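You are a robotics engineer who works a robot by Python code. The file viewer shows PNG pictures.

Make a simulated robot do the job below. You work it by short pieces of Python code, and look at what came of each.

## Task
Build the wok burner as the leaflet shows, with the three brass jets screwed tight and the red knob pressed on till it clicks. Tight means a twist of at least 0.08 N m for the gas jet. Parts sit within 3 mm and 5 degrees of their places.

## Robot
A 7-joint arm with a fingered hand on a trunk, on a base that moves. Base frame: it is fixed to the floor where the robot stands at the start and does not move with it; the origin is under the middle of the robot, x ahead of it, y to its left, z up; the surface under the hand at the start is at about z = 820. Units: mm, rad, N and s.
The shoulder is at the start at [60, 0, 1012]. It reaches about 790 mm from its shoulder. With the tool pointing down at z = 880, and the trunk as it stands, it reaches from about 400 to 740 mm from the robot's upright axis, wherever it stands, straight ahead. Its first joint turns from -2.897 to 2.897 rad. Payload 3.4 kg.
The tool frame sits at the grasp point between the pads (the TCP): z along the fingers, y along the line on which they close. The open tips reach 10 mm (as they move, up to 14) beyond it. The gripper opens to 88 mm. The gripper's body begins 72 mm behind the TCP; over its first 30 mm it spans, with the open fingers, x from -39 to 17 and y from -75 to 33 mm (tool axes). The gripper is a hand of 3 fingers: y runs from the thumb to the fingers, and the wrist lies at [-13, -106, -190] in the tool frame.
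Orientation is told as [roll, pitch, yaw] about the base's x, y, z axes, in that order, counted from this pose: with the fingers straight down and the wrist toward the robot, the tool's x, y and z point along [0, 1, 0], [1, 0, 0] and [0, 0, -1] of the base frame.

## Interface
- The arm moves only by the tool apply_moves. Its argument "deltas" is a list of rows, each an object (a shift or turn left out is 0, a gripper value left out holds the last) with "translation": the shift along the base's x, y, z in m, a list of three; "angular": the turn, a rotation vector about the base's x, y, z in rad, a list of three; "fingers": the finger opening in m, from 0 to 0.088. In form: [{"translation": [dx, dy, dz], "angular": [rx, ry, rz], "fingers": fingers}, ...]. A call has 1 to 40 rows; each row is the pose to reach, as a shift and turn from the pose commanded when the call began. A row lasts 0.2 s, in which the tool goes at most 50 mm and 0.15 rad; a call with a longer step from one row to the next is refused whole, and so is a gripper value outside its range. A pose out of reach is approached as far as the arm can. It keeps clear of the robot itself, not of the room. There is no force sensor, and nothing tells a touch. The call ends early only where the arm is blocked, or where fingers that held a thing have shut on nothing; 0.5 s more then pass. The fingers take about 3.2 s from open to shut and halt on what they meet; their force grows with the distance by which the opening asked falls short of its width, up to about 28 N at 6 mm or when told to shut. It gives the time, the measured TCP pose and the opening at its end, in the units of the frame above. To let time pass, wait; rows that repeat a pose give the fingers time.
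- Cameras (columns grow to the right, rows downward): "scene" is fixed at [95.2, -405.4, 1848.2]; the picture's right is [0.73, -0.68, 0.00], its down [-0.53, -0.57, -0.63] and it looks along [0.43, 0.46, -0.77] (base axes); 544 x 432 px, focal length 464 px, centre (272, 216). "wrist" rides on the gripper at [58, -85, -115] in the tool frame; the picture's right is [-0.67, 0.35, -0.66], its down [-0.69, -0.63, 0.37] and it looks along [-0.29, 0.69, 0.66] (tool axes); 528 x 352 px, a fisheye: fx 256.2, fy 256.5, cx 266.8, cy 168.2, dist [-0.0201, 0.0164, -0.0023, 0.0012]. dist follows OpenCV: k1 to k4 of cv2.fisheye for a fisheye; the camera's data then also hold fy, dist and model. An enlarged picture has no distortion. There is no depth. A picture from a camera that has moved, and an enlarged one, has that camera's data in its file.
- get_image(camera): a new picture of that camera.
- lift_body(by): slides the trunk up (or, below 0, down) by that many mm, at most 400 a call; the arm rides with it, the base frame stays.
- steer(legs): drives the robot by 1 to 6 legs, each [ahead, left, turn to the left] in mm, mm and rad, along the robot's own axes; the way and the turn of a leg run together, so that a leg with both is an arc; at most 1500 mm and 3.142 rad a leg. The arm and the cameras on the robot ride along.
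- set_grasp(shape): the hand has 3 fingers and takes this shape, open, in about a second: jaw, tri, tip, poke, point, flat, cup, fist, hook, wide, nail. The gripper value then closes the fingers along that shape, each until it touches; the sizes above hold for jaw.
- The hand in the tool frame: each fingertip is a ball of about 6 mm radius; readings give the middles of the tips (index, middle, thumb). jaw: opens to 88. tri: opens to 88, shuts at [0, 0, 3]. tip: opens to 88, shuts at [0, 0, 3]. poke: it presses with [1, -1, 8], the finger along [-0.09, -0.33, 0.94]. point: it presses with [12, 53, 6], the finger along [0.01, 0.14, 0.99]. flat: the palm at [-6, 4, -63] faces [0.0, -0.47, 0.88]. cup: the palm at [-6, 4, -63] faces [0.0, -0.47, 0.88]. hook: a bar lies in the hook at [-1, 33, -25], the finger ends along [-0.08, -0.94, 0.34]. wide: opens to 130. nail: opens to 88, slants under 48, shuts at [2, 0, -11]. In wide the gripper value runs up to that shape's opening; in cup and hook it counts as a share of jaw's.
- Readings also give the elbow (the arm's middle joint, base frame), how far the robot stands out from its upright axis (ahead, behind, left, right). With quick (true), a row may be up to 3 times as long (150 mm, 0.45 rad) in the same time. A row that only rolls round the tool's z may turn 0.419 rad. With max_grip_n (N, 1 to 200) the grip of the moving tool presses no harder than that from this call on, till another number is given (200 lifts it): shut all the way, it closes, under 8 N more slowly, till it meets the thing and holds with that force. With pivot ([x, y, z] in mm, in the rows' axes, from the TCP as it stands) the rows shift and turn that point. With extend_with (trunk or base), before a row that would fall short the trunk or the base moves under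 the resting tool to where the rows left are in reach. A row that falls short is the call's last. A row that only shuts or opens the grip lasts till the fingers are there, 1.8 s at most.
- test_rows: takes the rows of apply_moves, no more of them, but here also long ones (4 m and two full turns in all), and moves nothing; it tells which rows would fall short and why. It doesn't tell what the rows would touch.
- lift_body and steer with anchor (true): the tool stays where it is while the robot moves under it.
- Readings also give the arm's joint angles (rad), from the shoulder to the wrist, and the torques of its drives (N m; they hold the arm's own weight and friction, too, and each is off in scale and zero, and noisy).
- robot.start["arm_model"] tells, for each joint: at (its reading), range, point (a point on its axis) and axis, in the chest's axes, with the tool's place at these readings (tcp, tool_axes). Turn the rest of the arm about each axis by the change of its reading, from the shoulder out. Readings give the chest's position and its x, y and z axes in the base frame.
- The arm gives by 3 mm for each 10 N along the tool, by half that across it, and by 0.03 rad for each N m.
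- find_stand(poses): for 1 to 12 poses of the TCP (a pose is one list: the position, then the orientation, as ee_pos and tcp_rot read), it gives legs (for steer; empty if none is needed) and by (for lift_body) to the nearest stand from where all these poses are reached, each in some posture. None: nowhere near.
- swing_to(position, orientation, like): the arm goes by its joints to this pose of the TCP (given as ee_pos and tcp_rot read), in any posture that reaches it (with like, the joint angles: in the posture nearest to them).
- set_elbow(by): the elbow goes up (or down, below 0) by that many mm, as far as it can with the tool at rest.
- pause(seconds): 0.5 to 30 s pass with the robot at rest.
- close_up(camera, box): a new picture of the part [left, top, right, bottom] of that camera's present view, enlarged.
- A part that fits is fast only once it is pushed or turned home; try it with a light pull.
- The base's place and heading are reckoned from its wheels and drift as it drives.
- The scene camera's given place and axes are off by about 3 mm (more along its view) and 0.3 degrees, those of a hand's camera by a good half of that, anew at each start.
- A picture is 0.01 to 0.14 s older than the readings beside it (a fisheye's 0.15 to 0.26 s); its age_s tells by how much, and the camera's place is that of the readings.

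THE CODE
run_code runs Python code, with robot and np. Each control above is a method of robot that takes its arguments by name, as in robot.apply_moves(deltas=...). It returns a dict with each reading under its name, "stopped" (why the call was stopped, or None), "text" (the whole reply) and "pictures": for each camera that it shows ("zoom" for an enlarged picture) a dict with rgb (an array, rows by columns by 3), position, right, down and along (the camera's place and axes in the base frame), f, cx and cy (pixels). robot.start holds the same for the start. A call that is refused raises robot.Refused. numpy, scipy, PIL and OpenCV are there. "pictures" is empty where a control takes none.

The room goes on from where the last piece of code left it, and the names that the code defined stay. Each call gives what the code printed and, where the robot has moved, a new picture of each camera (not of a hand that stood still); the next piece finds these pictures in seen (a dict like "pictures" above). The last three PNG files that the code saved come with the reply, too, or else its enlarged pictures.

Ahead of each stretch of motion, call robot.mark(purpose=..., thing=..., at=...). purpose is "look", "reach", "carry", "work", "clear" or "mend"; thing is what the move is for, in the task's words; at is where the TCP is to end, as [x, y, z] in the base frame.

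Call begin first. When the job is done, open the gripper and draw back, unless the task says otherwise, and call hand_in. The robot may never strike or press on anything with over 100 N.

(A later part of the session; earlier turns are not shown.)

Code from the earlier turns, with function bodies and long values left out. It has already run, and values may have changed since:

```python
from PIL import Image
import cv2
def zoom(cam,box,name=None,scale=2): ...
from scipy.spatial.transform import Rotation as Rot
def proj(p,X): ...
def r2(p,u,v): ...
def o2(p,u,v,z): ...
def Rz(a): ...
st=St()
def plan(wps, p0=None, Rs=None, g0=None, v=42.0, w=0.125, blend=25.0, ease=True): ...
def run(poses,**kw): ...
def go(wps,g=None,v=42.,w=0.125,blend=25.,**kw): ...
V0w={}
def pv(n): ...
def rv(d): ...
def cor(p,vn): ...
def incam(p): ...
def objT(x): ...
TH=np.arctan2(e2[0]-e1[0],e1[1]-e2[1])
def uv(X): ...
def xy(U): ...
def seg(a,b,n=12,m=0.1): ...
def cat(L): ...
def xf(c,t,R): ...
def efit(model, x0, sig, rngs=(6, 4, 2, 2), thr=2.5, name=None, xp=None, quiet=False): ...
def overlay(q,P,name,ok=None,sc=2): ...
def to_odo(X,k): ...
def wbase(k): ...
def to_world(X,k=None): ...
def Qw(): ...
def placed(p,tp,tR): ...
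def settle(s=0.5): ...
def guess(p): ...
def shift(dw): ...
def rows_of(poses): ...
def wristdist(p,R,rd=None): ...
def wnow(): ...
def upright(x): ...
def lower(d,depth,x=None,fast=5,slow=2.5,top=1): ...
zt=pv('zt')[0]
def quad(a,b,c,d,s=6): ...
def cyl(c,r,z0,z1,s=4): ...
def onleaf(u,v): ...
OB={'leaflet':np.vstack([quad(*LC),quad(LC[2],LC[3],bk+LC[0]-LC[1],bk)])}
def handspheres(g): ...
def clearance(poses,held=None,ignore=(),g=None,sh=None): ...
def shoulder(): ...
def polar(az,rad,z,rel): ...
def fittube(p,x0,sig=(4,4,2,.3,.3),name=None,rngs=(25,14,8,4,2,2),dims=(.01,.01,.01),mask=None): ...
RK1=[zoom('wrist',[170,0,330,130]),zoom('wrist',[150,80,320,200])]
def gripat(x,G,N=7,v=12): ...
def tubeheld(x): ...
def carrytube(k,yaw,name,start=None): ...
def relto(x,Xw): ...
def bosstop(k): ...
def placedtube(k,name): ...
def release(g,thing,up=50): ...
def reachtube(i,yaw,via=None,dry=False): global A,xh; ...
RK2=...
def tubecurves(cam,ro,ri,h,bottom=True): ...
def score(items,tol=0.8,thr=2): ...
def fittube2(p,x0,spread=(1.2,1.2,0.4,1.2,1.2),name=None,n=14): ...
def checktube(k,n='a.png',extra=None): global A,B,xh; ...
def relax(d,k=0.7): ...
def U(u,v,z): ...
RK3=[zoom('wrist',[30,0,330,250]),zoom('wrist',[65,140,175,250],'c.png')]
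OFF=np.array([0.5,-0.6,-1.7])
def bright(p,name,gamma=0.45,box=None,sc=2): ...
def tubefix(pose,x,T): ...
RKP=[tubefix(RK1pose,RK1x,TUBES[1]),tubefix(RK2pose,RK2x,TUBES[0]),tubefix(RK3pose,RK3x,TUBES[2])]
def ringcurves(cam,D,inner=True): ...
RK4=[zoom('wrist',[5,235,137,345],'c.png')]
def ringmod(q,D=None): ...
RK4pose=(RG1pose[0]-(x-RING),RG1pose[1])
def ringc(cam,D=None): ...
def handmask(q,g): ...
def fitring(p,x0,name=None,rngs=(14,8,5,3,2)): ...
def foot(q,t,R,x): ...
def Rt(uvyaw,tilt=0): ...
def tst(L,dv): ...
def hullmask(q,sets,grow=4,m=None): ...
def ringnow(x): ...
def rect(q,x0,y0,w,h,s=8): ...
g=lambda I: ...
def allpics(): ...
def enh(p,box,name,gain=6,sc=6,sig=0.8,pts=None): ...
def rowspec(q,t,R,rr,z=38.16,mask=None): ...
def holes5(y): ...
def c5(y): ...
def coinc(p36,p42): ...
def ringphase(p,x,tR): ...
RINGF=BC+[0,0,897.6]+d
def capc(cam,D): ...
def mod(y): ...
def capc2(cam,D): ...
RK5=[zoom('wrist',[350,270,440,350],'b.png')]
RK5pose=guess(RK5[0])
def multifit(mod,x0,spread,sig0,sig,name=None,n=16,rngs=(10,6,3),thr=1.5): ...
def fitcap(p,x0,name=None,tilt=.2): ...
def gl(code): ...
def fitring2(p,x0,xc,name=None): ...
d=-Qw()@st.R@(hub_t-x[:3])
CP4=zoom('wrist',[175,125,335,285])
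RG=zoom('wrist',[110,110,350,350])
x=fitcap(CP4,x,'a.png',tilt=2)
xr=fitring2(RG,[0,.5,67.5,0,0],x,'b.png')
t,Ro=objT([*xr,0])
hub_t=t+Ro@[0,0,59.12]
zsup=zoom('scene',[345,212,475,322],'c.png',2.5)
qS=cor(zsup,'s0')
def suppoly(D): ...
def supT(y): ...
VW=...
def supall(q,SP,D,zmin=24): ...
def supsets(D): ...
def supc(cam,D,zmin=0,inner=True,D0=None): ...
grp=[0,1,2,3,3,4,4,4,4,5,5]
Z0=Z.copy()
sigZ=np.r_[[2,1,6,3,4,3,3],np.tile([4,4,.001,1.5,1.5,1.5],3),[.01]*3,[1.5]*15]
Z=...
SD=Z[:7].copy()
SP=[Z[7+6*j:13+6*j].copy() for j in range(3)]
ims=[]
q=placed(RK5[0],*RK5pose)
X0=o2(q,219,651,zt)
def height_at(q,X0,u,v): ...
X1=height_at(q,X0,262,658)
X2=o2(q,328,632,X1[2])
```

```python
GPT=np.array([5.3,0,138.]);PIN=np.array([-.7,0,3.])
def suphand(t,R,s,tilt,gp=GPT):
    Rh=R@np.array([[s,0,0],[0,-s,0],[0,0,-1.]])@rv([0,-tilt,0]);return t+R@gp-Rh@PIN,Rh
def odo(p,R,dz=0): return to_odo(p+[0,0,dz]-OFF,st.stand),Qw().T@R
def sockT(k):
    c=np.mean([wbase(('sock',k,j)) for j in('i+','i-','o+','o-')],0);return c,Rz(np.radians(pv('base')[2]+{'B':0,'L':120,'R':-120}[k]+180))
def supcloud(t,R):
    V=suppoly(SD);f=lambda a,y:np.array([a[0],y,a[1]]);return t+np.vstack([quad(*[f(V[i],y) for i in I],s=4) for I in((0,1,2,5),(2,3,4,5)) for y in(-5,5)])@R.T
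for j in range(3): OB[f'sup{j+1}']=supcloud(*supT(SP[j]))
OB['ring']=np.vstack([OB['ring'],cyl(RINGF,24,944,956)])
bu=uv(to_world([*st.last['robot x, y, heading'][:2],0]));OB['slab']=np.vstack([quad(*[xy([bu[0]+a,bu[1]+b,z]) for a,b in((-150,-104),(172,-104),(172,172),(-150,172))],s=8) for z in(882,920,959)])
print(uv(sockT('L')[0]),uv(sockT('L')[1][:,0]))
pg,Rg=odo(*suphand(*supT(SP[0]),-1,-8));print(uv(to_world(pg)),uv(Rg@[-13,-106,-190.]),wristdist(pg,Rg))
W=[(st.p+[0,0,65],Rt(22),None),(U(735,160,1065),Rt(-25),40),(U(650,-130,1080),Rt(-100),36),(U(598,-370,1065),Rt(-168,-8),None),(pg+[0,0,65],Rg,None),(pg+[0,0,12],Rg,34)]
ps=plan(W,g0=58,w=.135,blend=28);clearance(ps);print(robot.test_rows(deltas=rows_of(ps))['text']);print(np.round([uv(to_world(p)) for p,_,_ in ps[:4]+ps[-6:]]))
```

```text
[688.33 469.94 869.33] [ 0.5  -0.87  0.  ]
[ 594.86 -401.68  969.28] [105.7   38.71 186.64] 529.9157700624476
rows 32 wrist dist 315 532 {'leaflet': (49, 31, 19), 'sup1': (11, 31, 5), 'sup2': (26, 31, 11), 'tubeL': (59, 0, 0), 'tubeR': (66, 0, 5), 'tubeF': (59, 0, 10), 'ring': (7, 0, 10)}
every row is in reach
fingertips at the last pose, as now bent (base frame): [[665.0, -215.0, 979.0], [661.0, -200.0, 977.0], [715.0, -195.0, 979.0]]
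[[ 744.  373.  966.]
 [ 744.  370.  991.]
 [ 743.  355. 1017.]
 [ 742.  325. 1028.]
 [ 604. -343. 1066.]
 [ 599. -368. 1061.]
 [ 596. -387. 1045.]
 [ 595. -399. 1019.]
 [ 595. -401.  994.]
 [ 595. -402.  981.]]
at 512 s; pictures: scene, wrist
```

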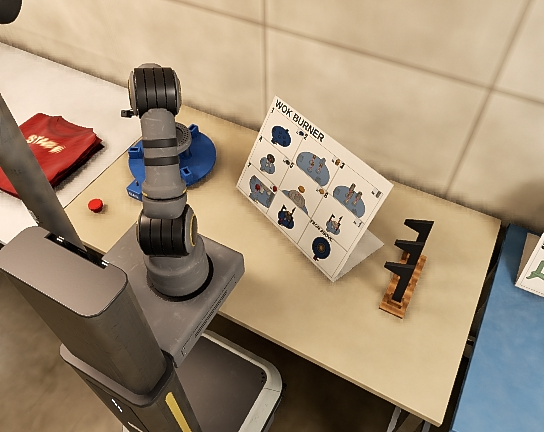

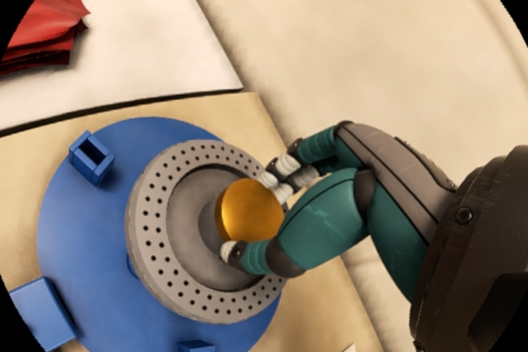

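```python
pg,Rg=odo(*suphand(*supT(SP[0]),-1,-5))
W=[(st.p+[0,0,65],Rt(22),None),(U(735,160,1065),Rt(-25),40),(U(650,-130,1080),Rt(-100),36),(U(597,-370,1065),Rt(-170,-5),None),(pg+[0,0,65],Rg,None),(pg+[0,0,12],Rg,32)]
r=release(58,'brass cap')
robot.mark(purpose='reach',thing='pan support',at=pg.tolist())
go(W,w=.135,blend=28);r=settle();print(uv(r['elbow']))
SW1=zoom('wrist',[120,130,340,350],'a.png');zs=zoom('scene',[128,108,218,180],'b.png',2.5)
```

```text
t 513.6 stop None pos [592.1, 581.9, 952.2] err [-1.19 -0.43 -0.44] rpy [ 0.29 -0.11 43.95] rerr [ 0.29  0.12 -0.05] g 59.3
   q [-0.482, 0.485, 0.311, 1.852, -1.04, 0.342, 1.173] tau [0.03, -11.37, 0.07, -4.48, -0.15, -0.1, 0.1] tips [[4.7, 35.0, 4.3], [-9.8, 34.8, 3.3], [0.1, -35.2, 2.1]]
t 521.2 stop None pos [689.4, -201.2, 980.1] err [ 0.7  -0.35 -1.16] rpy [   5.21    0.17 -162.15] rerr [-0.08  0.02  0.04] g 32.5
   q [0.691, 0.97, -0.389, 0.96, -0.25, 1.567, 2.239] tau [-0.41, -15.09, -2.44, -4.16, -0.44, 0.2, 0.13] tips [[5.1, 21.8, 2.6], [-8.0, 21.8, 3.3], [0.3, -22.8, 2.1]]
[ 531.19 -123.45 1232.7 ]
at 522 s; pictures: scene, wrist, a.png, b.png
```

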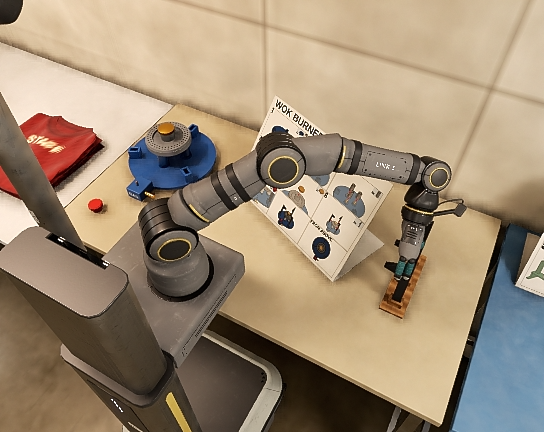

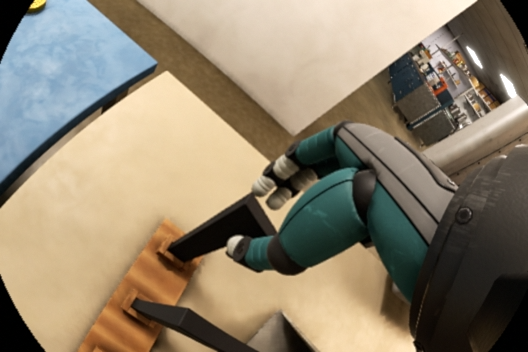

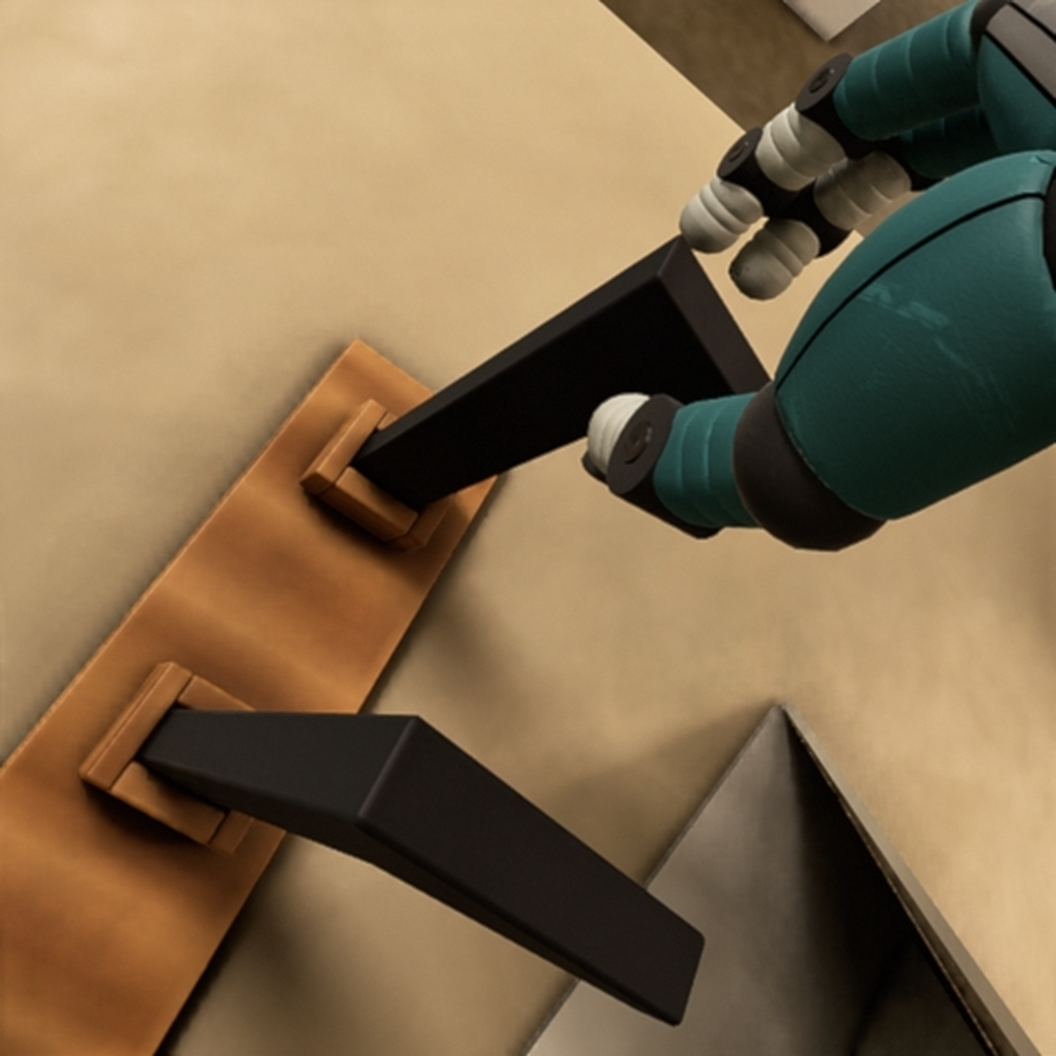

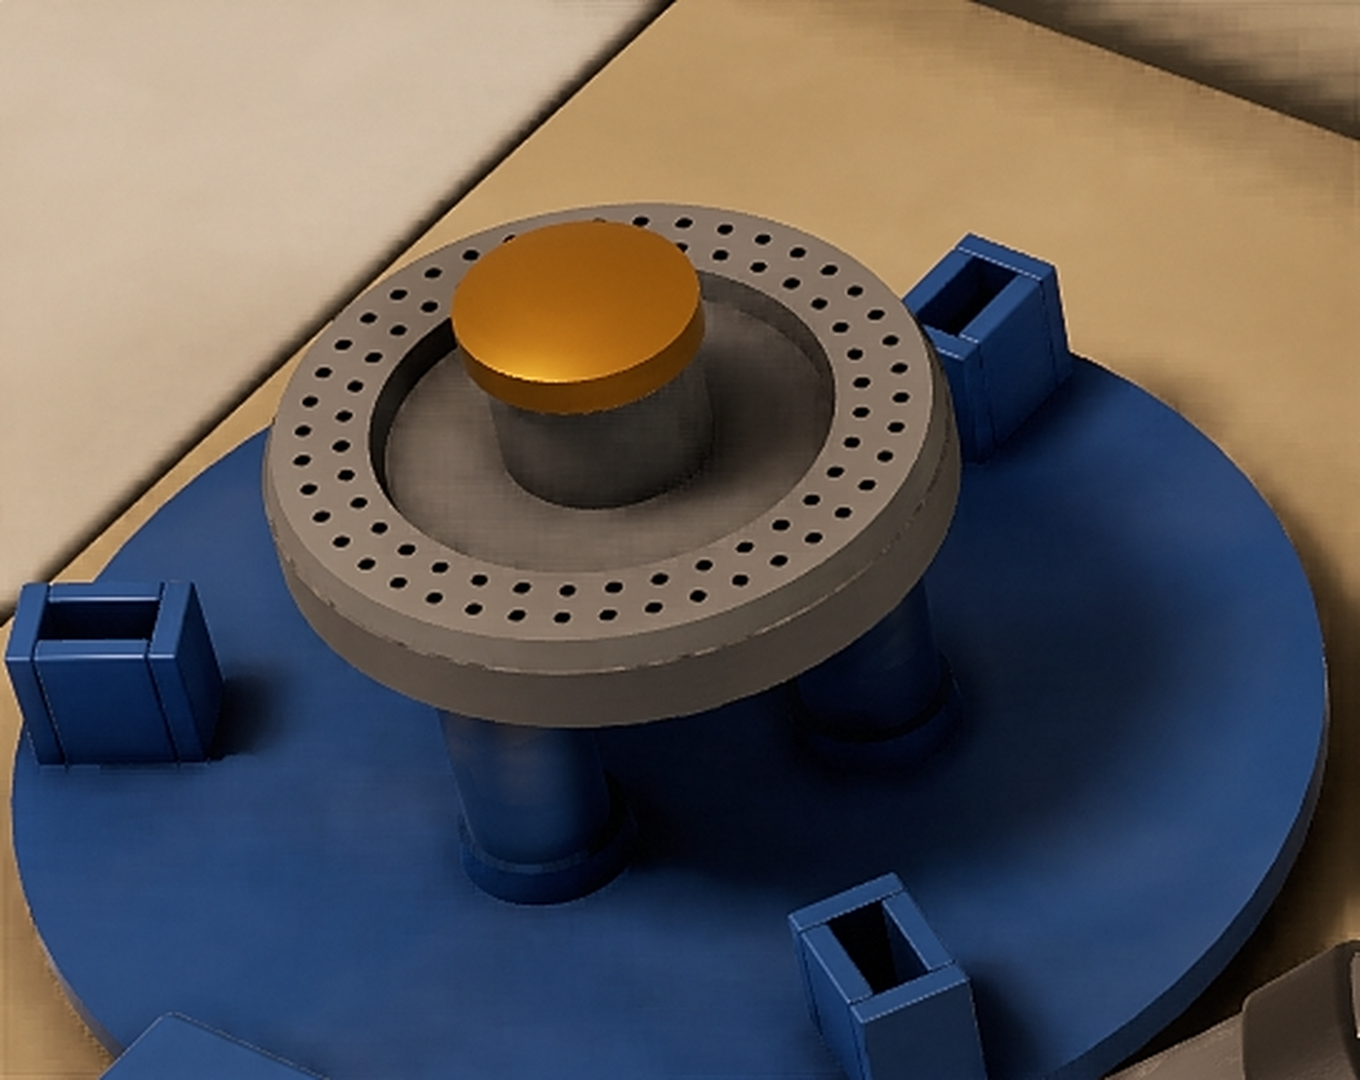

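```python
def prism(V,y0,y1,rho,cam,cam0=None,V0=None,counts=None,zmin=-1e9,nc=5):
    # outline of a prism (polygon V in x-z, counter-clockwise, from y0 to y1) with edges rounded by rho
    cam0=cam if cam0 is None else cam0;V0=V if V0 is None else V0;n=len(V)
    def nrm(V): E=np.roll(V,-1,0)-V;N=np.c_[E[:,1],-E[:,0]];return N/np.linalg.norm(N,axis=1)[:,None]
    N=nrm(V);Np=np.roll(N,1,0);C=V-rho*(N+Np)/(1+(N*Np).sum(1))[:,None];N0=nrm(V0);vis=((cam0[[0,2]]-V0)*N0).sum(1)>-1;L=[]
    def add(a,b,out,k,m):
        P,T=seg(a,b,k,m);u=np.cross(T,P-cam);u/=np.linalg.norm(u,axis=1)[:,None];L.append((P+rho*u*np.sign(u@out)[:,None],T))
    for s,y in((-1,y0+rho),(1,y1-rho)):
        fv=s*(cam0[1]-round(y))>0
        for i in range(n):
            if fv!=vis[i] and max(V0[i][1],V0[(i+1)%n][1])>=zmin:
                a,b=C[i].copy(),C[(i+1)%n].copy();a[1]=max(a[1],zmin);b[1]=max(b[1],zmin)
                add([a[0],y,a[1]],[b[0],y,b[1]],np.array([N[i][0],s,N[i][1]]),counts[i],.04)
    for i in range(n):
        if vis[i]!=vis[i-1] and N0[i-1][0]*N0[i][1]-N0[i-1][1]*N0[i][0]>0 and V0[i][1]>=zmin:
            o=N[i]+Np[i];add([C[i][0],y0+rho,C[i][1]],[C[i][0],y1-rho,C[i][1]],np.array([o[0],0,o[1]]),nc,.1)
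    return cat(L)
def supc2(cam,D,zmin=-1e9,cam0=None,D0=None): return prism(suppoly(D[:7]),-D[1],D[1],D[7],cam,cam0,None if D0 is None else suppoly(D0[:7]),[12,30,14,4,22,44],zmin)
tp0,tR0=guess(SW1);q=placed(SW1,tp0,tR0);q['mask']=handmask(incam(SW1),31)
def supworld(q,js,zmin=24): return cat([xf(supc2(R.T@(q['position']-t),SD8,zmin),t,R) for t,R in [supT(SP[j]) for j in js]])
SD8=np.array([11,5,118.5,52,128.4,139.7,168.5,1.]);C_=supworld(q,[0,1])
e=multifit(lambda e:[(q,C_[0]+e,C_[1])],[0,0,0],(2,2,2),(4,4,4),(4,4,4),n=8,thr=4)
VW2=VW+[q];grp2=grp+[6];Z=np.r_[SD8,np.concatenate(SP),Z[25:43],e];Z0=Z.copy();sigZ=np.r_[[1,1,3,3,3,3,3,.5],np.tile([4,4,.001,1.5,1.5,1.5],3),[.01]*3,[1.5]*18]
items=[];Tk=[supT(y) for y in SP]
for q_,gi in zip(VW2,grp2):
    for j in range(3):
        qq=dict(q_);qq['mask']=hullmask(q_,[Tk[k][0]+Z[26+3*gi:29+3*gi]+P@Tk[k][1].T for k in range(3) if k!=j and not(gi==6 and k==2) for P in supsets(SD)],grow=4,m=q_.get('mask'))
        if not(gi==6 and j==2): items.append((qq,gi,j,Tk[j][1].T@(q_['position']-Tk[j][0])))
def modZ(z):
    T=[supT(z[8+6*j:14+6*j]) for j in range(3)];return [(q,*xf(supc2(cam,z[:8],26,cam,Z0),T[j][0]+z[26+3*gi:29+3*gi],T[j][1])) for q,gi,j,cam in items]
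Z=efit(modZ,Z,sigZ,rngs=(4,3,2),quiet=True,thr=4);SD8=Z[:8].copy();SP=[Z[8+6*j:14+6*j].copy() for j in range(3)];print(SD8,SP,Z[26:].reshape(-1,3))
overlay(q,supworld(q,[0,1])[0]+Z[-3:],'a.png')
```

```text
fit [ 3.28  2.47 -1.55] +- [0.03 0.04 0.09] n 201 med px 0.26
[ 10.91   4.83 118.71  51.85 128.69 139.65 168.72   0.76] [array([ 594.54, -407.07,  826.3 ,   -0.17,    0.1 ,   -0.01]), array([ 664.28, -406.55,  826.3 ,   -0.05,   -0.04,    0.21]), array([ 733.86, -406.2 ,  826.3 ,    0.21,   -0.15,    0.53])] [[-0.   -0.   -0.  ]
 [-0.17 -0.05  0.46]
 [ 0.03  0.46 -0.13]
 [ 0.4   0.59  0.89]
 [ 0.26  0.61  0.58]
 [ 0.38  0.84  0.5 ]
 [ 3.66  2.34 -1.06]]
at 522 s; pictures: a.png
```

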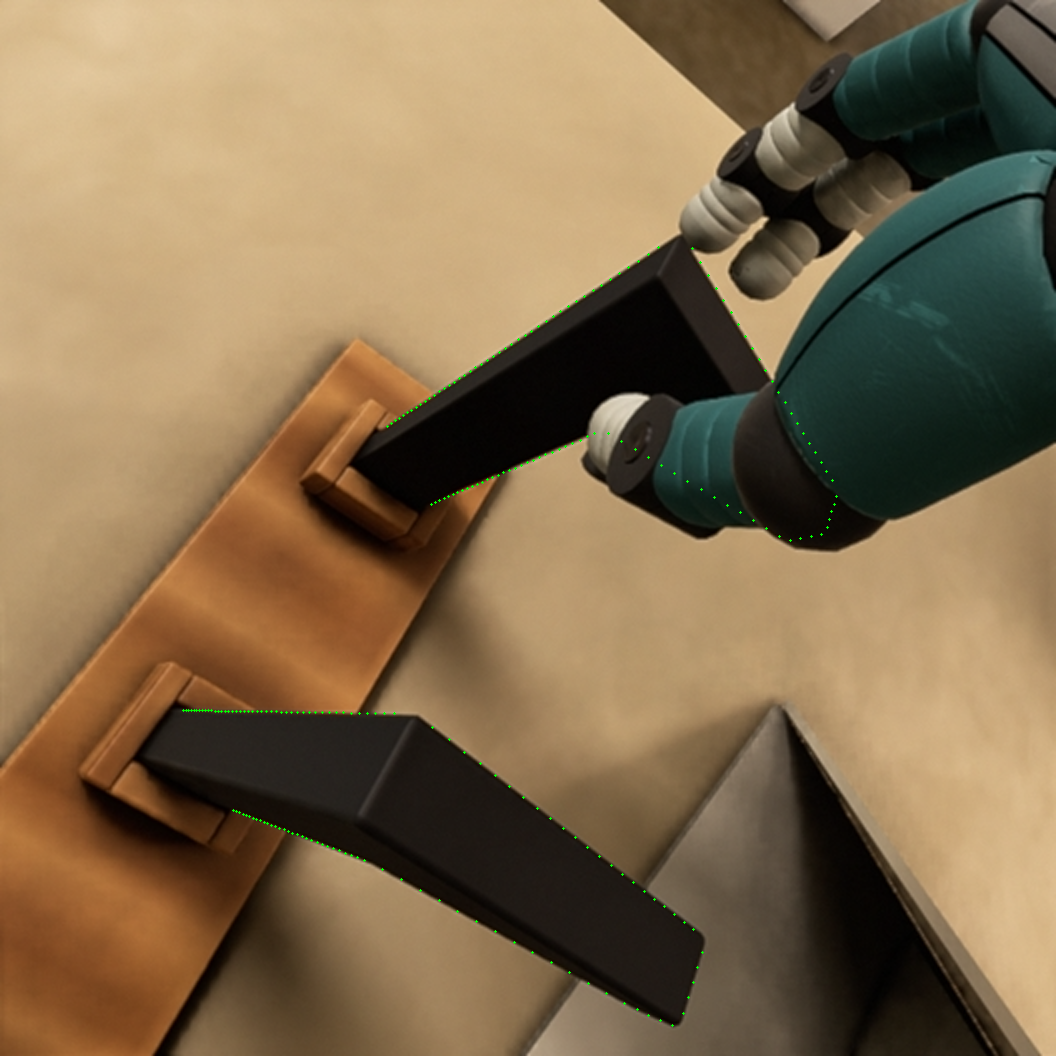

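```python
def rackloc(p,js,e0,name='a.png'):
    tp0,tR0=guess(p);p=dict(p);p['mask']=handmask(incam(p),st.last['fingertips'][0][1]-st.last['fingertips'][2][1]-13);C_=supworld(placed(p,tp0-e0,tR0),js)
    e=multifit(lambda e:[(placed(p,tp0+e[:3],rv(e[3:])@tR0),*C_)],[*(-np.array(e0)),0,0,0],(1.5,1.5,1.5,.05,.05,.05),(4,4,2,.1,.1,.1),(4,4,1.5,.15,.15,.3),name,n=8,thr=4)
    st.tp,st.tR=tp0+e[:3],rv(e[3:])@tR0;return st.tp,st.tR
def togrip(j,s,tilt):
    pt,Rt_=suphand(*supT(SP[j]),s,tilt);print('shift uv',uv(pt-st.tp),'turn uv',uv(np.degrees(Rot.from_matrix(Rt_@st.tR.T).as_rotvec())));return shift(pt-st.tp),Rt_@st.tR.T@st.R
rackloc(SW1,[0,1],Z[-3:]);p,R=togrip(0,-1,-5)
if np.linalg.norm(p-st.p)<16:
    d=p-st.p;run([(st.p+d*[.6,.6,.3],R,28),(st.p+d*[1,1,.7],R,23),(p,R,18)]);run([(p,R,0)],max_grip_n=7);settle()
    SW2=zoom('wrist',[140,130,300,290],'b.png');wnow();zs=zoom('scene',[360,245,450,317],'c.png',2.5)
```

```text
fit [-3.64 -2.4   1.11  0.1   0.03 -0.06] +- [0.04 0.06 0.11 0.05 0.04 0.03] n 201 med px 0.16
shift uv [  3.09   1.23 -12.54] turn uv [ 0.04 -0.04 -0.06]
t 522.9 stop None pos [691.4, -199.2, 970.9] err [ 0.13 -0.46  2.18] rpy [   5.27    0.11 -162.49] rerr [-0.2   0.09 -0.24] g 20.2
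   q [0.689, 0.995, -0.387, 0.953, -0.241, 1.56, 2.258] tau [0.31, -14.83, -2.51, -4.18, -0.46, 0.22, 0.09] tips [[5.3, 14.1, 2.6], [-9.1, 15.8, 2.9], [-0.2, -13.3, 2.0]]
t 524.1 stop None pos [691.4, -199.2, 971.0] err [ 0.13 -0.46  2.28] rpy [   5.27    0.11 -162.38] rerr [-0.2   0.09 -0.13] g 6.9
   q [0.689, 0.993, -0.387, 0.955, -0.241, 1.559, 2.257] tau [0.0, -14.37, -2.5, -4.73, -0.45, 0.29, 0.09] tips [[5.0, 8.8, 2.9], [-9.3, 8.9, 4.3], [0.0, -10.6, 1.3]]
wrench by hand [-0.023, 0.124, -0.336, -0.041, -0.01, -0.01] +- [0.392, 0.466, 0.314, 0.086, 0.079, 0.061] res [-0.04 -0.16  0.08  0.18 -0.01 -0.02  0.  ]
at 525 s; pictures: scene, wrist, a.png, b.png, c.png
```

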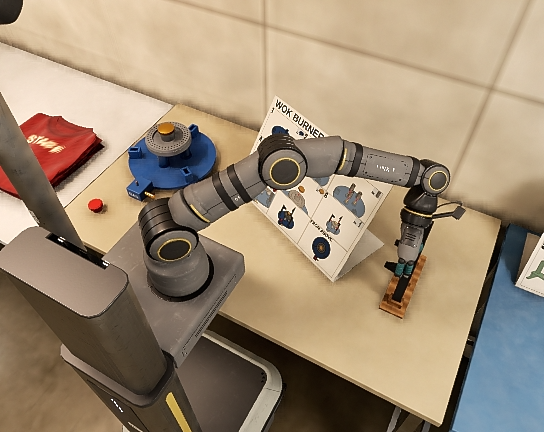

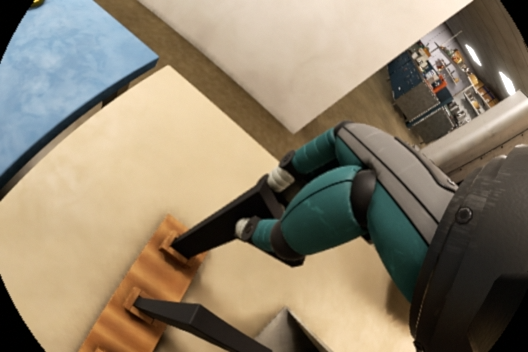

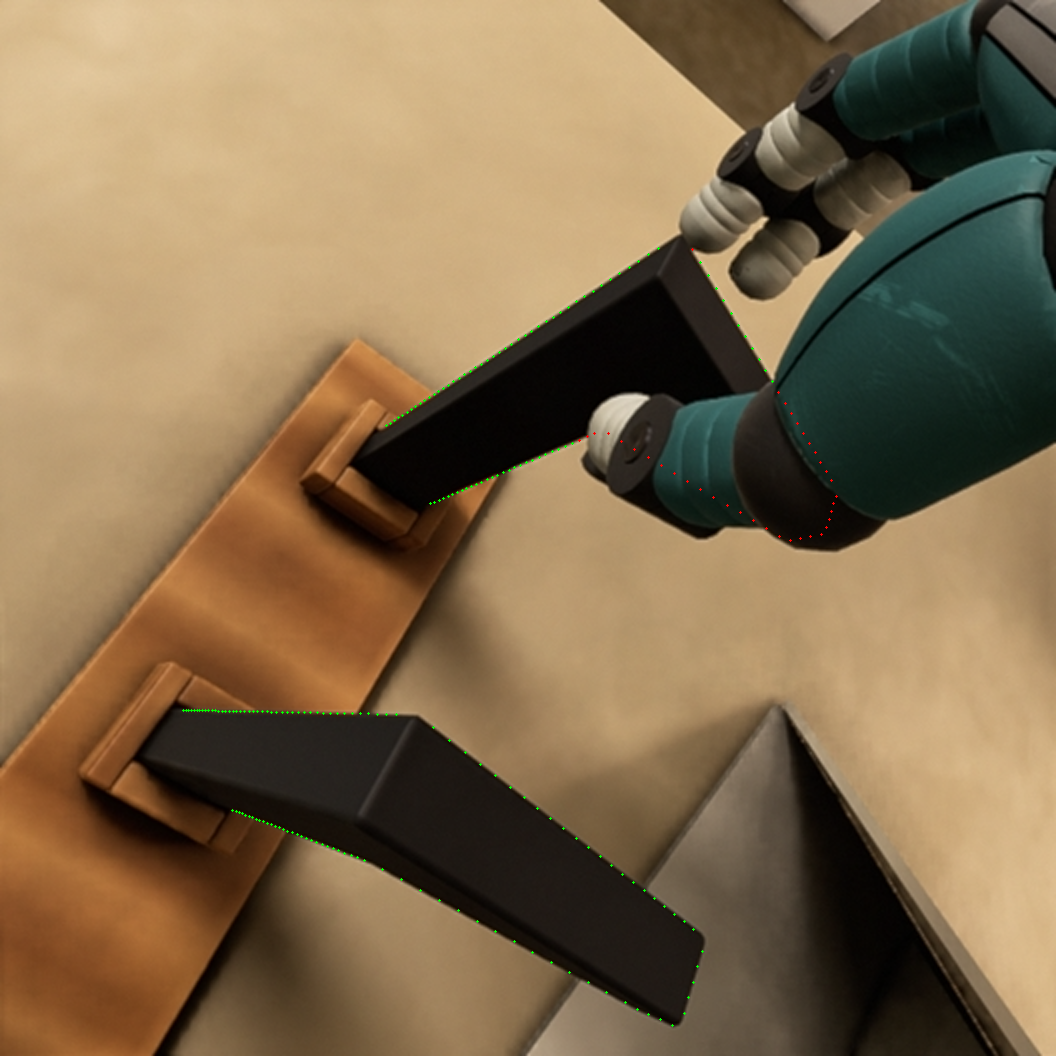

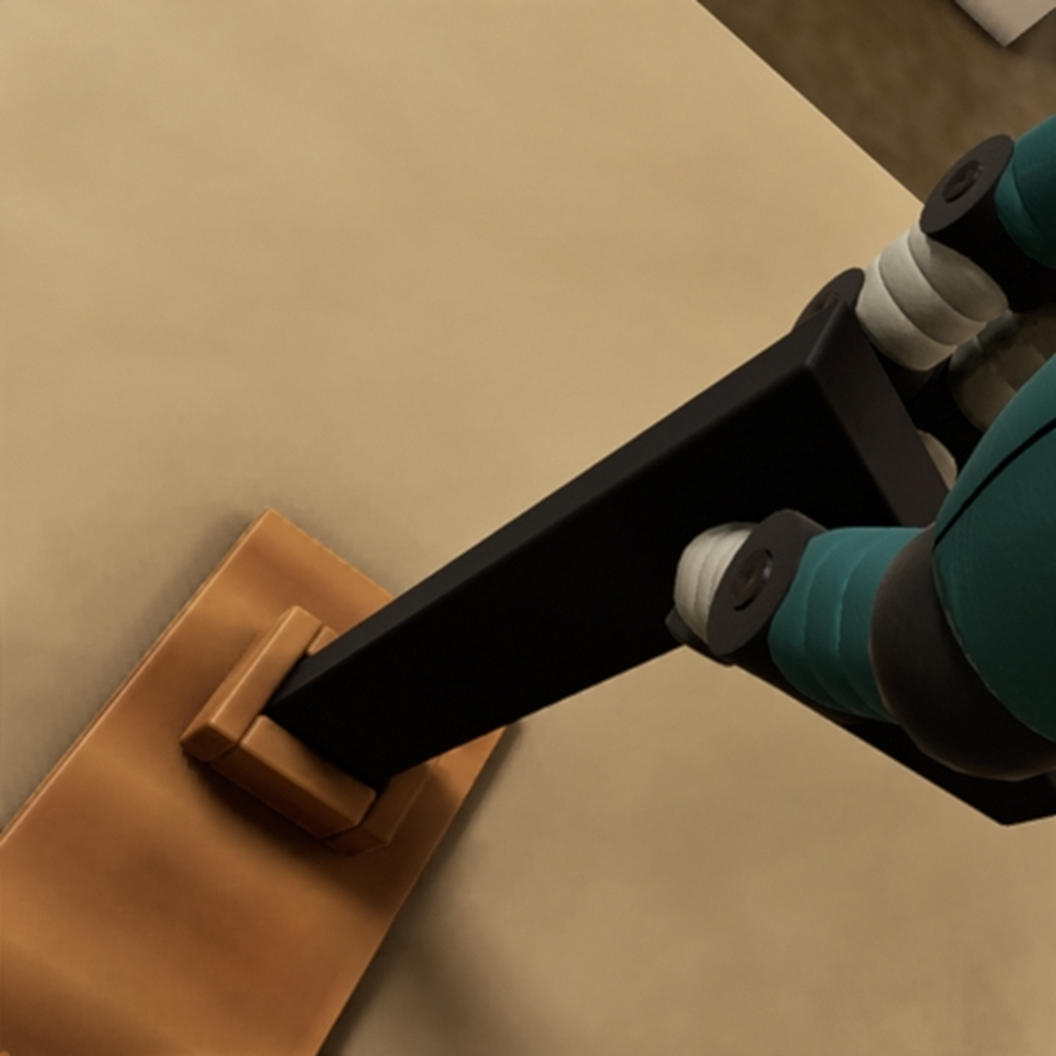

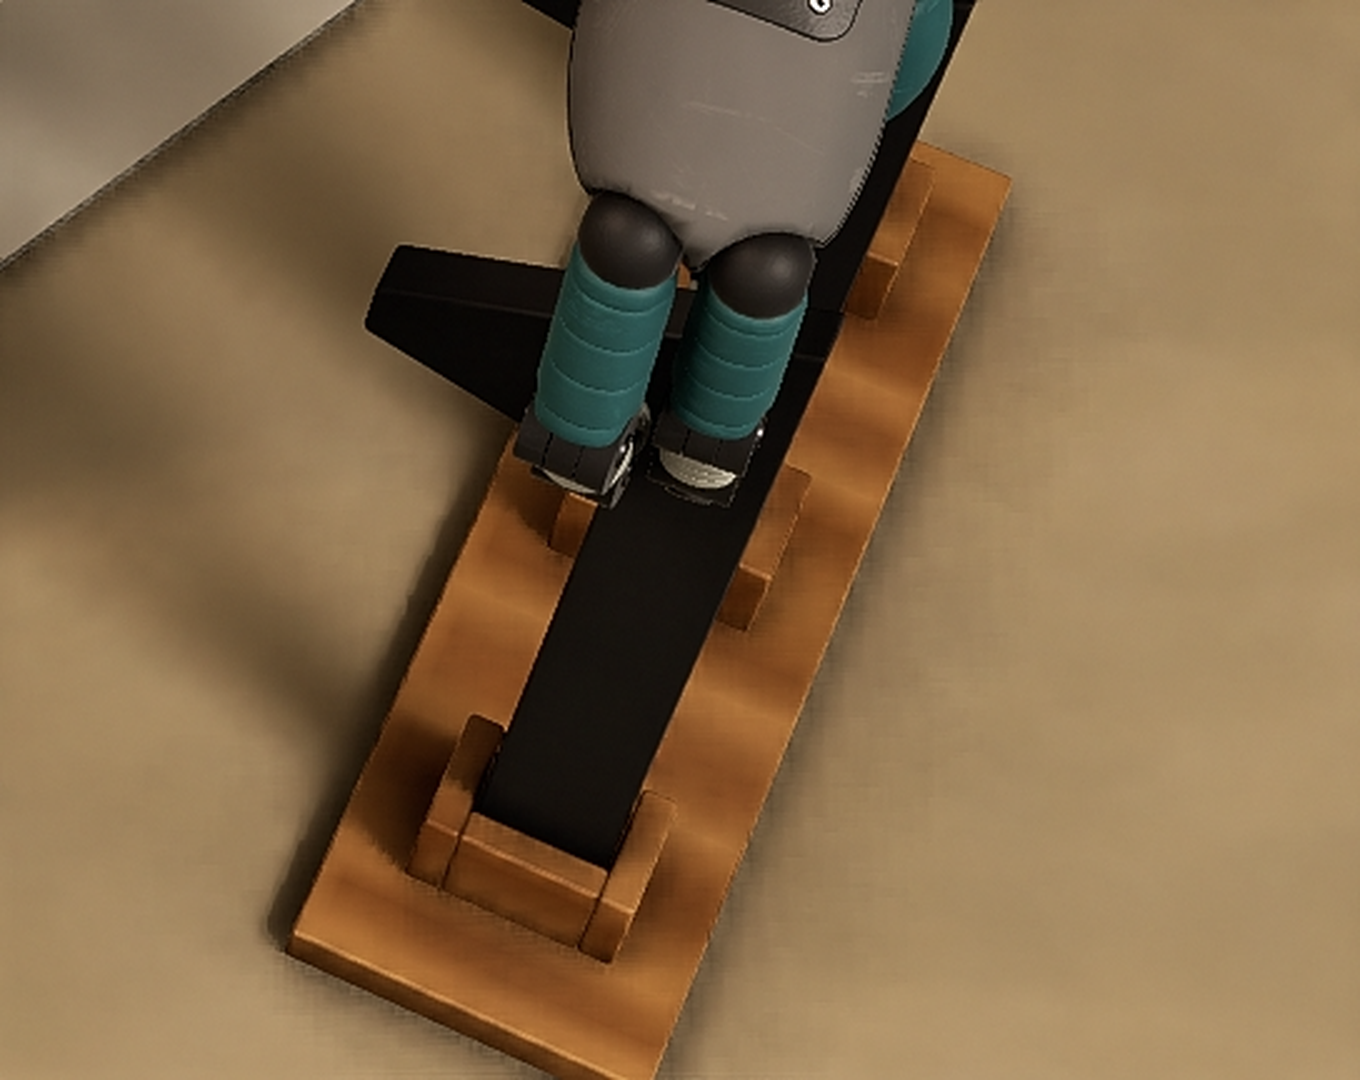

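```python
def heldT(x):
    Rn=(np.array([[st.s,0,0],[0,-st.s,0],[0,0,-1.]])@rv([0,-st.tilt,0])).T@rv(x[3:6]);return np.array(x[:3])-Rn@GPT,Rn
def supmask(q):
    m=np.ones(np.asarray(q['rgb']).shape[:2],np.uint8);S=handspheres(8)[10:17]
    for i,s in enumerate(S[:-1]):
        for t in np.linspace(0,1,6):
            c=s+(S[i+1]-s)*t;a=proj(q,c[:3]);d=(c[:3]-q['position'])@q['along']
            if d>20: cv2.circle(m,(int(a[0]),int(a[1])),int((c[3]+.5)*q['f']/d),0,-1)
    return m.astype(bool)
def fitheld(p,x0,name=None,zmin=-1e9,spread=(1,1,1.5,1,1,1),n=12):
    q=incam(p);q['mask']=supmask(q);t0,R0_=heldT(x0);c0=R0_.T@(q['position']-t0)
    def mod(x):
        t,R=heldT(x);return [(q,*xf(supc2(R.T@(q['position']-t),SD8,zmin,c0),t,R))]
    return multifit(mod,x0,spread,(3,2,3,3,3,2),(3,2,3,3,3,2),name,n=n,thr=3,rngs=(14,7,3))
st.s,st.tilt=-1,-5
x=fitheld(SW2,[-.7,0,6,0,0,0],None,zmin=24)
ts,Rs_=sockT('L');robot.mark(purpose='carry',thing='pan support',at=odo(*suphand(ts-[0,0,30],Rs_,-1,-5))[0].tolist())
run([(st.p,st.R,0)],max_grip_n=13);go([(st.p+[0,0,34],None,None)],v=8);settle(1)
SW3=zoom('wrist',[140,130,300,290]);wnow();x=fitheld(SW3,x,'a.png',zmin=5,spread=(1,1,1,3,1,1),n=20);zs=zoom('scene',[360,245,450,317],'c.png',2.5)
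```

```text
fit [-2.09 -0.05 13.68 -0.08 -0.09 -0.19] +- [0.17 0.32 0.46 0.31 0.13 0.54] n 83 med px 0.06
t 525.2 stop None pos [691.4, -199.2, 970.9] err [ 0.13 -0.46  2.18] rpy [   5.27    0.11 -162.49] rerr [-0.2   0.09 -0.24] g 6.0
   q [0.689, 0.995, -0.387, 0.953, -0.241, 1.56, 2.257] tau [0.0, -14.69, -2.58, -4.67, -0.47, 0.27, 0.12] tips [[4.9, 7.6, 2.9], [-9.1, 8.2, 3.8], [0.0, -10.6, 1.3]]
t 527.0 stop None pos [691.2, -198.8, 1003.9] err [-0.07 -0.06  1.18] rpy [   5.39    0.11 -162.38] rerr [-0.31  0.05 -0.13] g 5.1
   q [0.691, 0.953, -0.401, 0.918, -0.246, 1.627, 2.22] tau [0.38, -15.9, -2.87, -5.47, -0.75, 0.46, 0.09] tips [[3.7, 7.7, 2.4], [-9.1, 8.2, 3.8], [-0.8, -8.6, 2.1]]
wrench by hand [-0.111, 0.374, 3.242, -0.042, -0.036, 0.03] +- [0.4, 0.471, 0.313, 0.087, 0.078, 0.062] res [-0.02 -0.26  0.13  0.26 -0.01 -0.02  0.  ]
fit [-2.09 -0.28 13.88 -0.11  0.12 -2.39] +- [0.17 0.31 0.43 0.25 0.11 0.59] n 83 med px 0.03
at 528 s; pictures: scene, wrist, a.png, c.png
```

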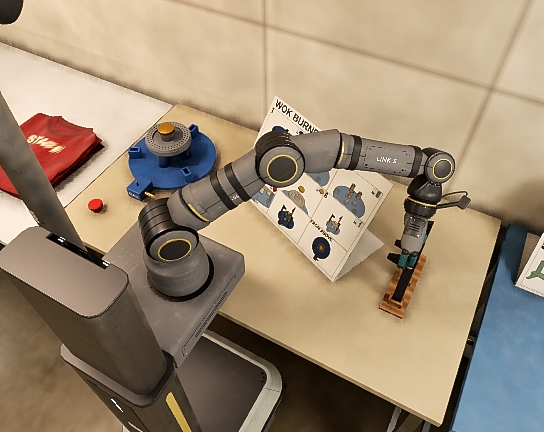

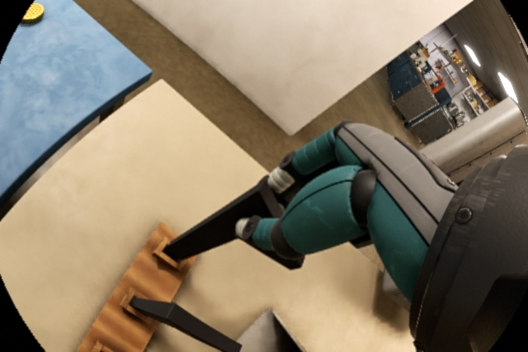

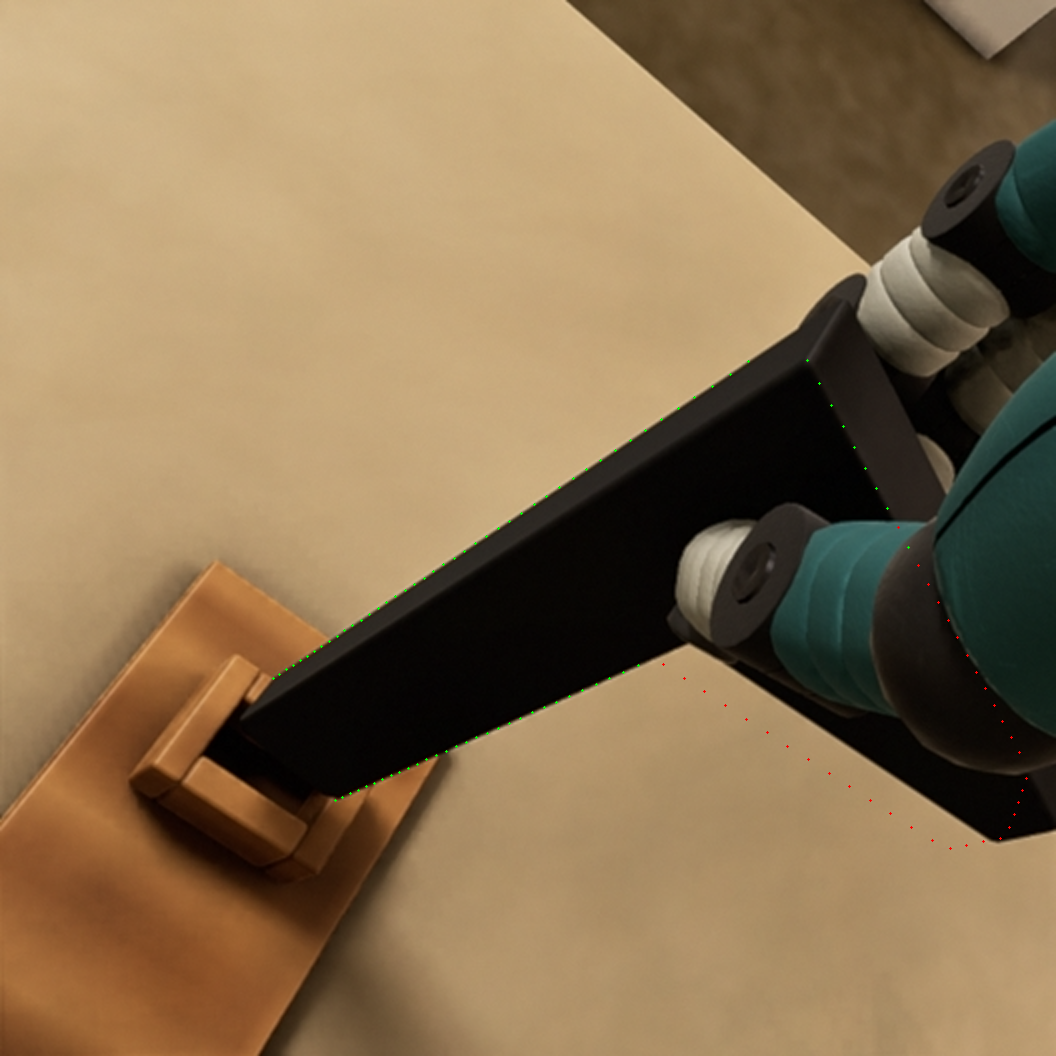

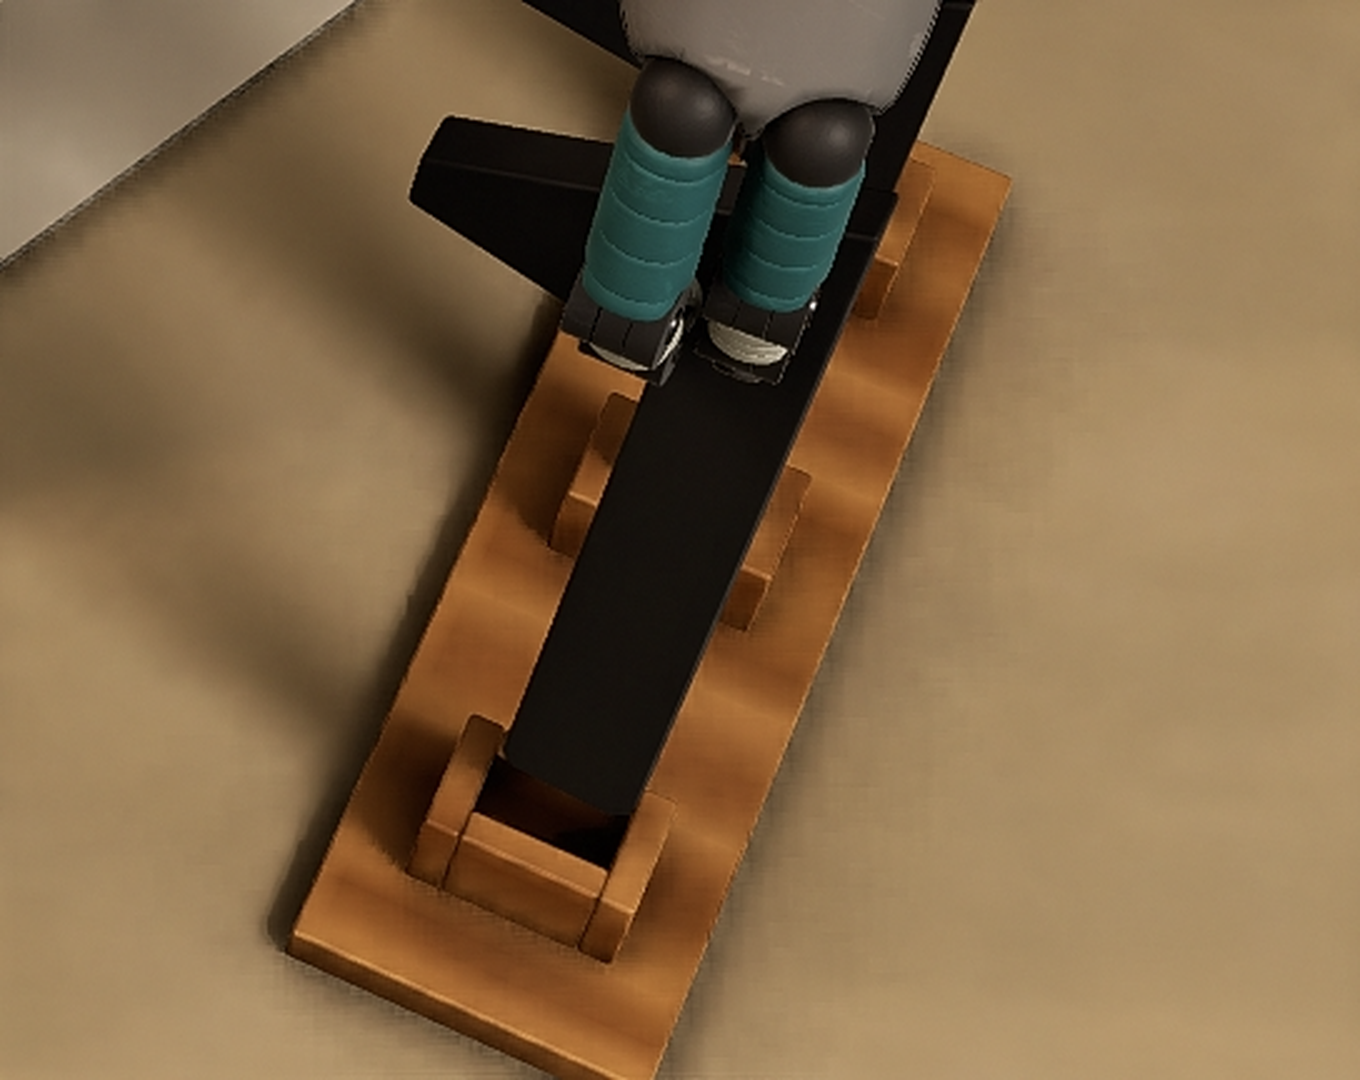

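```python
q=incam(SW3)
def rays(q,pts): return np.array([(lambda o,d:o+130*d)(*r2(q,*a)) for a in pts])
THUMB=[rays(q,[(660,615),(672,560),(720,512),(790,492),(830,512),(930,512),(955,455),(1056,350),(1500,100),(1500,600),(1070,765),(1010,782),(930,762),(890,725),(850,728),(735,676),(680,652)]),rays(q,[(785,335),(815,280),(870,265),(862,312),(840,312),(800,345)])]
def supmask(q):
    m=np.ones(np.asarray(q['rgb']).shape[:2],np.uint8)
    for P in THUMB[:(2 if st.s<0 else 1)]: cv2.fillPoly(m,[proj(q,P).clip(-3000,3000).astype(np.int32)],0)
    return m.astype(bool)
SW3b=zoom('wrist',[150,135,320,305]);x2=fitheld(SW2,[-.7,0,6,0,0,0],None,zmin=24,spread=(.7,.7,.7,.3,.3,1));x=fitheld(SW3b,x2,'a.png',zmin=5,spread=(.7,.7,.7,.3,.3,1.5))
```

```text
fit [-1.22 -0.2   4.57  0.1  -0.17 -0.46] +- [0.11 0.2  0.25 0.15 0.07 0.14] n 91 med px 0.06
fit [-1.39 -0.18  5.15 -0.13  0.13 -2.95] +- [0.08 0.13 0.14 0.1  0.06 0.14] n 100 med px 0.05
at 528 s; pictures: a.png
```

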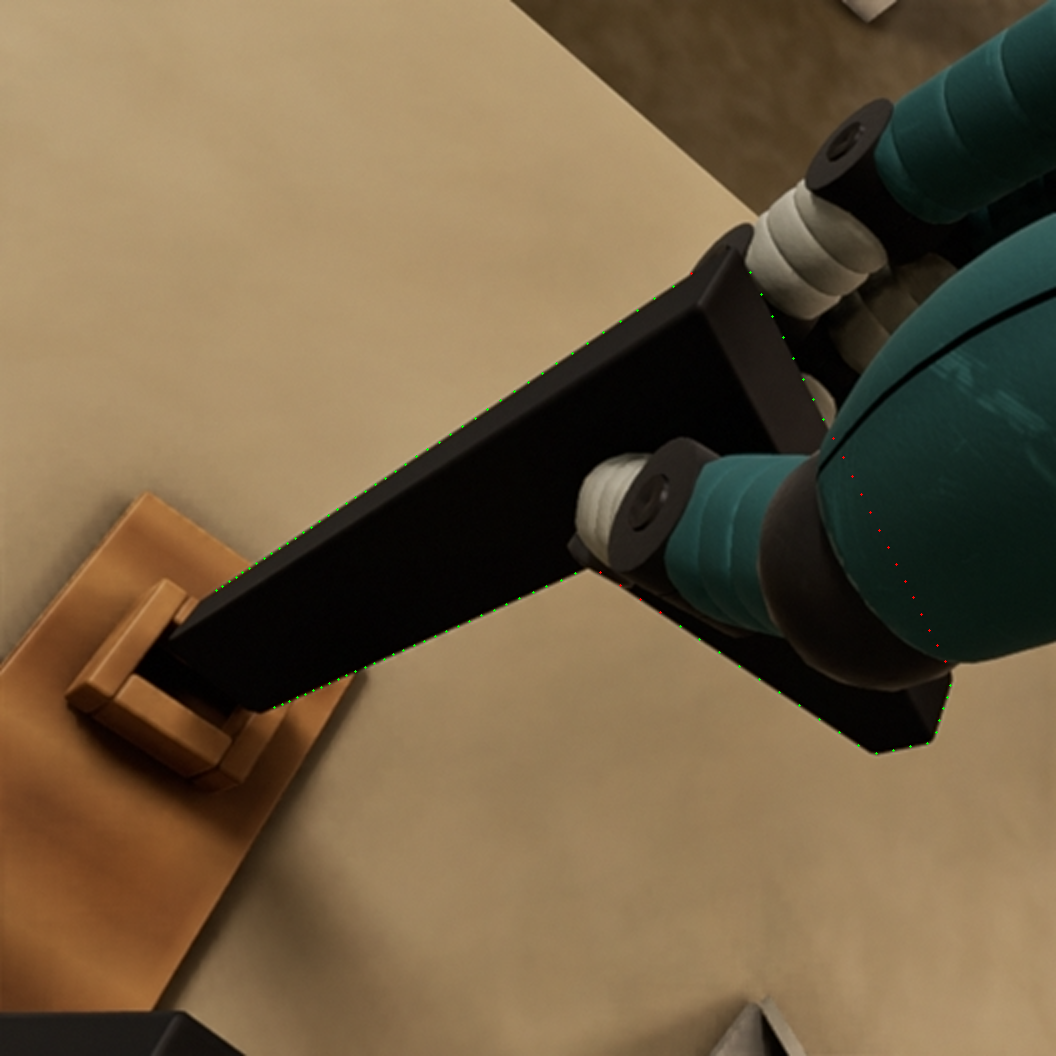

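```python
def overs(k,x,dz):
    # commanded pose that puts the held support's foot dz over socket k; its twist is taken out, its lean is left
    ts,Rs_=sockT(k);R=Rs_@heldT([*x[:3],0,0,x[5]])[1].T;return odo(ts+[0,0,dz]-R@heldT(x)[0],R)
def heldsph(x):
    t,R=heldT(x);P=np.array([(0,0,z,12) for z in np.arange(8,160,10)]+[(20,0,138,14),(34,0,136,10),(46,0,134,7)],float);return np.c_[t+P[:,:3]@R.T,P[:,3]]
OB.pop('sup1');p,R=overs('L',x,10)
W=[(st.p+xy([-8,10,90]),None,None),(U(620,-200,1135),Rt(-120,-5),None),(U(665,60,1135),Rt(-55,-5),None),(U(665,310,1125),Rt(3,-5),None),(p+[0,0,75],R,None),(p,R,None)]
ps=plan(W,v=38,w=.125,blend=30);clearance(ps,held=heldsph(x),g=8);t=robot.test_rows(deltas=rows_of(ps))['text'];print(t)
if t.startswith('every'):
    run(ps);settle(1);SH=zoom('wrist',[150,135,320,305]);x=fitheld(SH,x,'a.png',zmin=5,spread=(.7,.7,.7,1,1,1.5));wnow()
    SF=zoom('wrist',[135,205,223,293],'b.png');zs=zoom('scene',[95,105,185,177],'c.png',2.5)
```

```text
rows 37 wrist dist 314 543 {'leaflet': (32, 8, 23), 'sup2': (49, 5, 23), 'burner': (7, 36, 23), 'tubeF': (69, 31, 23), 'ring': (30, 34, 23)}
every row is in reach
fingertips at the last pose, as now bent (base frame): [[516.0, 663.0, 1022.0], [526.0, 655.0, 1021.0], [509.0, 648.0, 1022.0]]
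t 536.4 stop None pos [513.5, 654.5, 1024.9] err [-1.16 -0.63  0.4 ] rpy [ 5.16 -0.06 50.82] rerr [0.14 0.09 0.09] g 5.0
   q [-0.621, 0.445, 0.374, 1.658, -0.639, 0.492, 0.845] tau [0.21, -13.71, 0.5, -5.94, -0.16, -0.57, 0.1] tips [[3.7, 7.7, 2.4], [-9.1, 8.2, 3.8], [0.3, -8.1, 2.2]]
fit [-1.37 -0.38  4.94 -0.45  0.09 -3.28] +- [0.08 0.14 0.15 0.11 0.06 0.15] n 100 med px 0.06
wrench by hand [-0.322, -0.4, 3.199, 0.028, -0.029, -0.013] +- [0.42, 0.521, 0.397, 0.087, 0.087, 0.064] res [-0.01 -0.08 -0.03  0.11 -0.02 -0.02  0.  ]
at 537 s; pictures: scene, wrist, a.png, b.png, c.png
```

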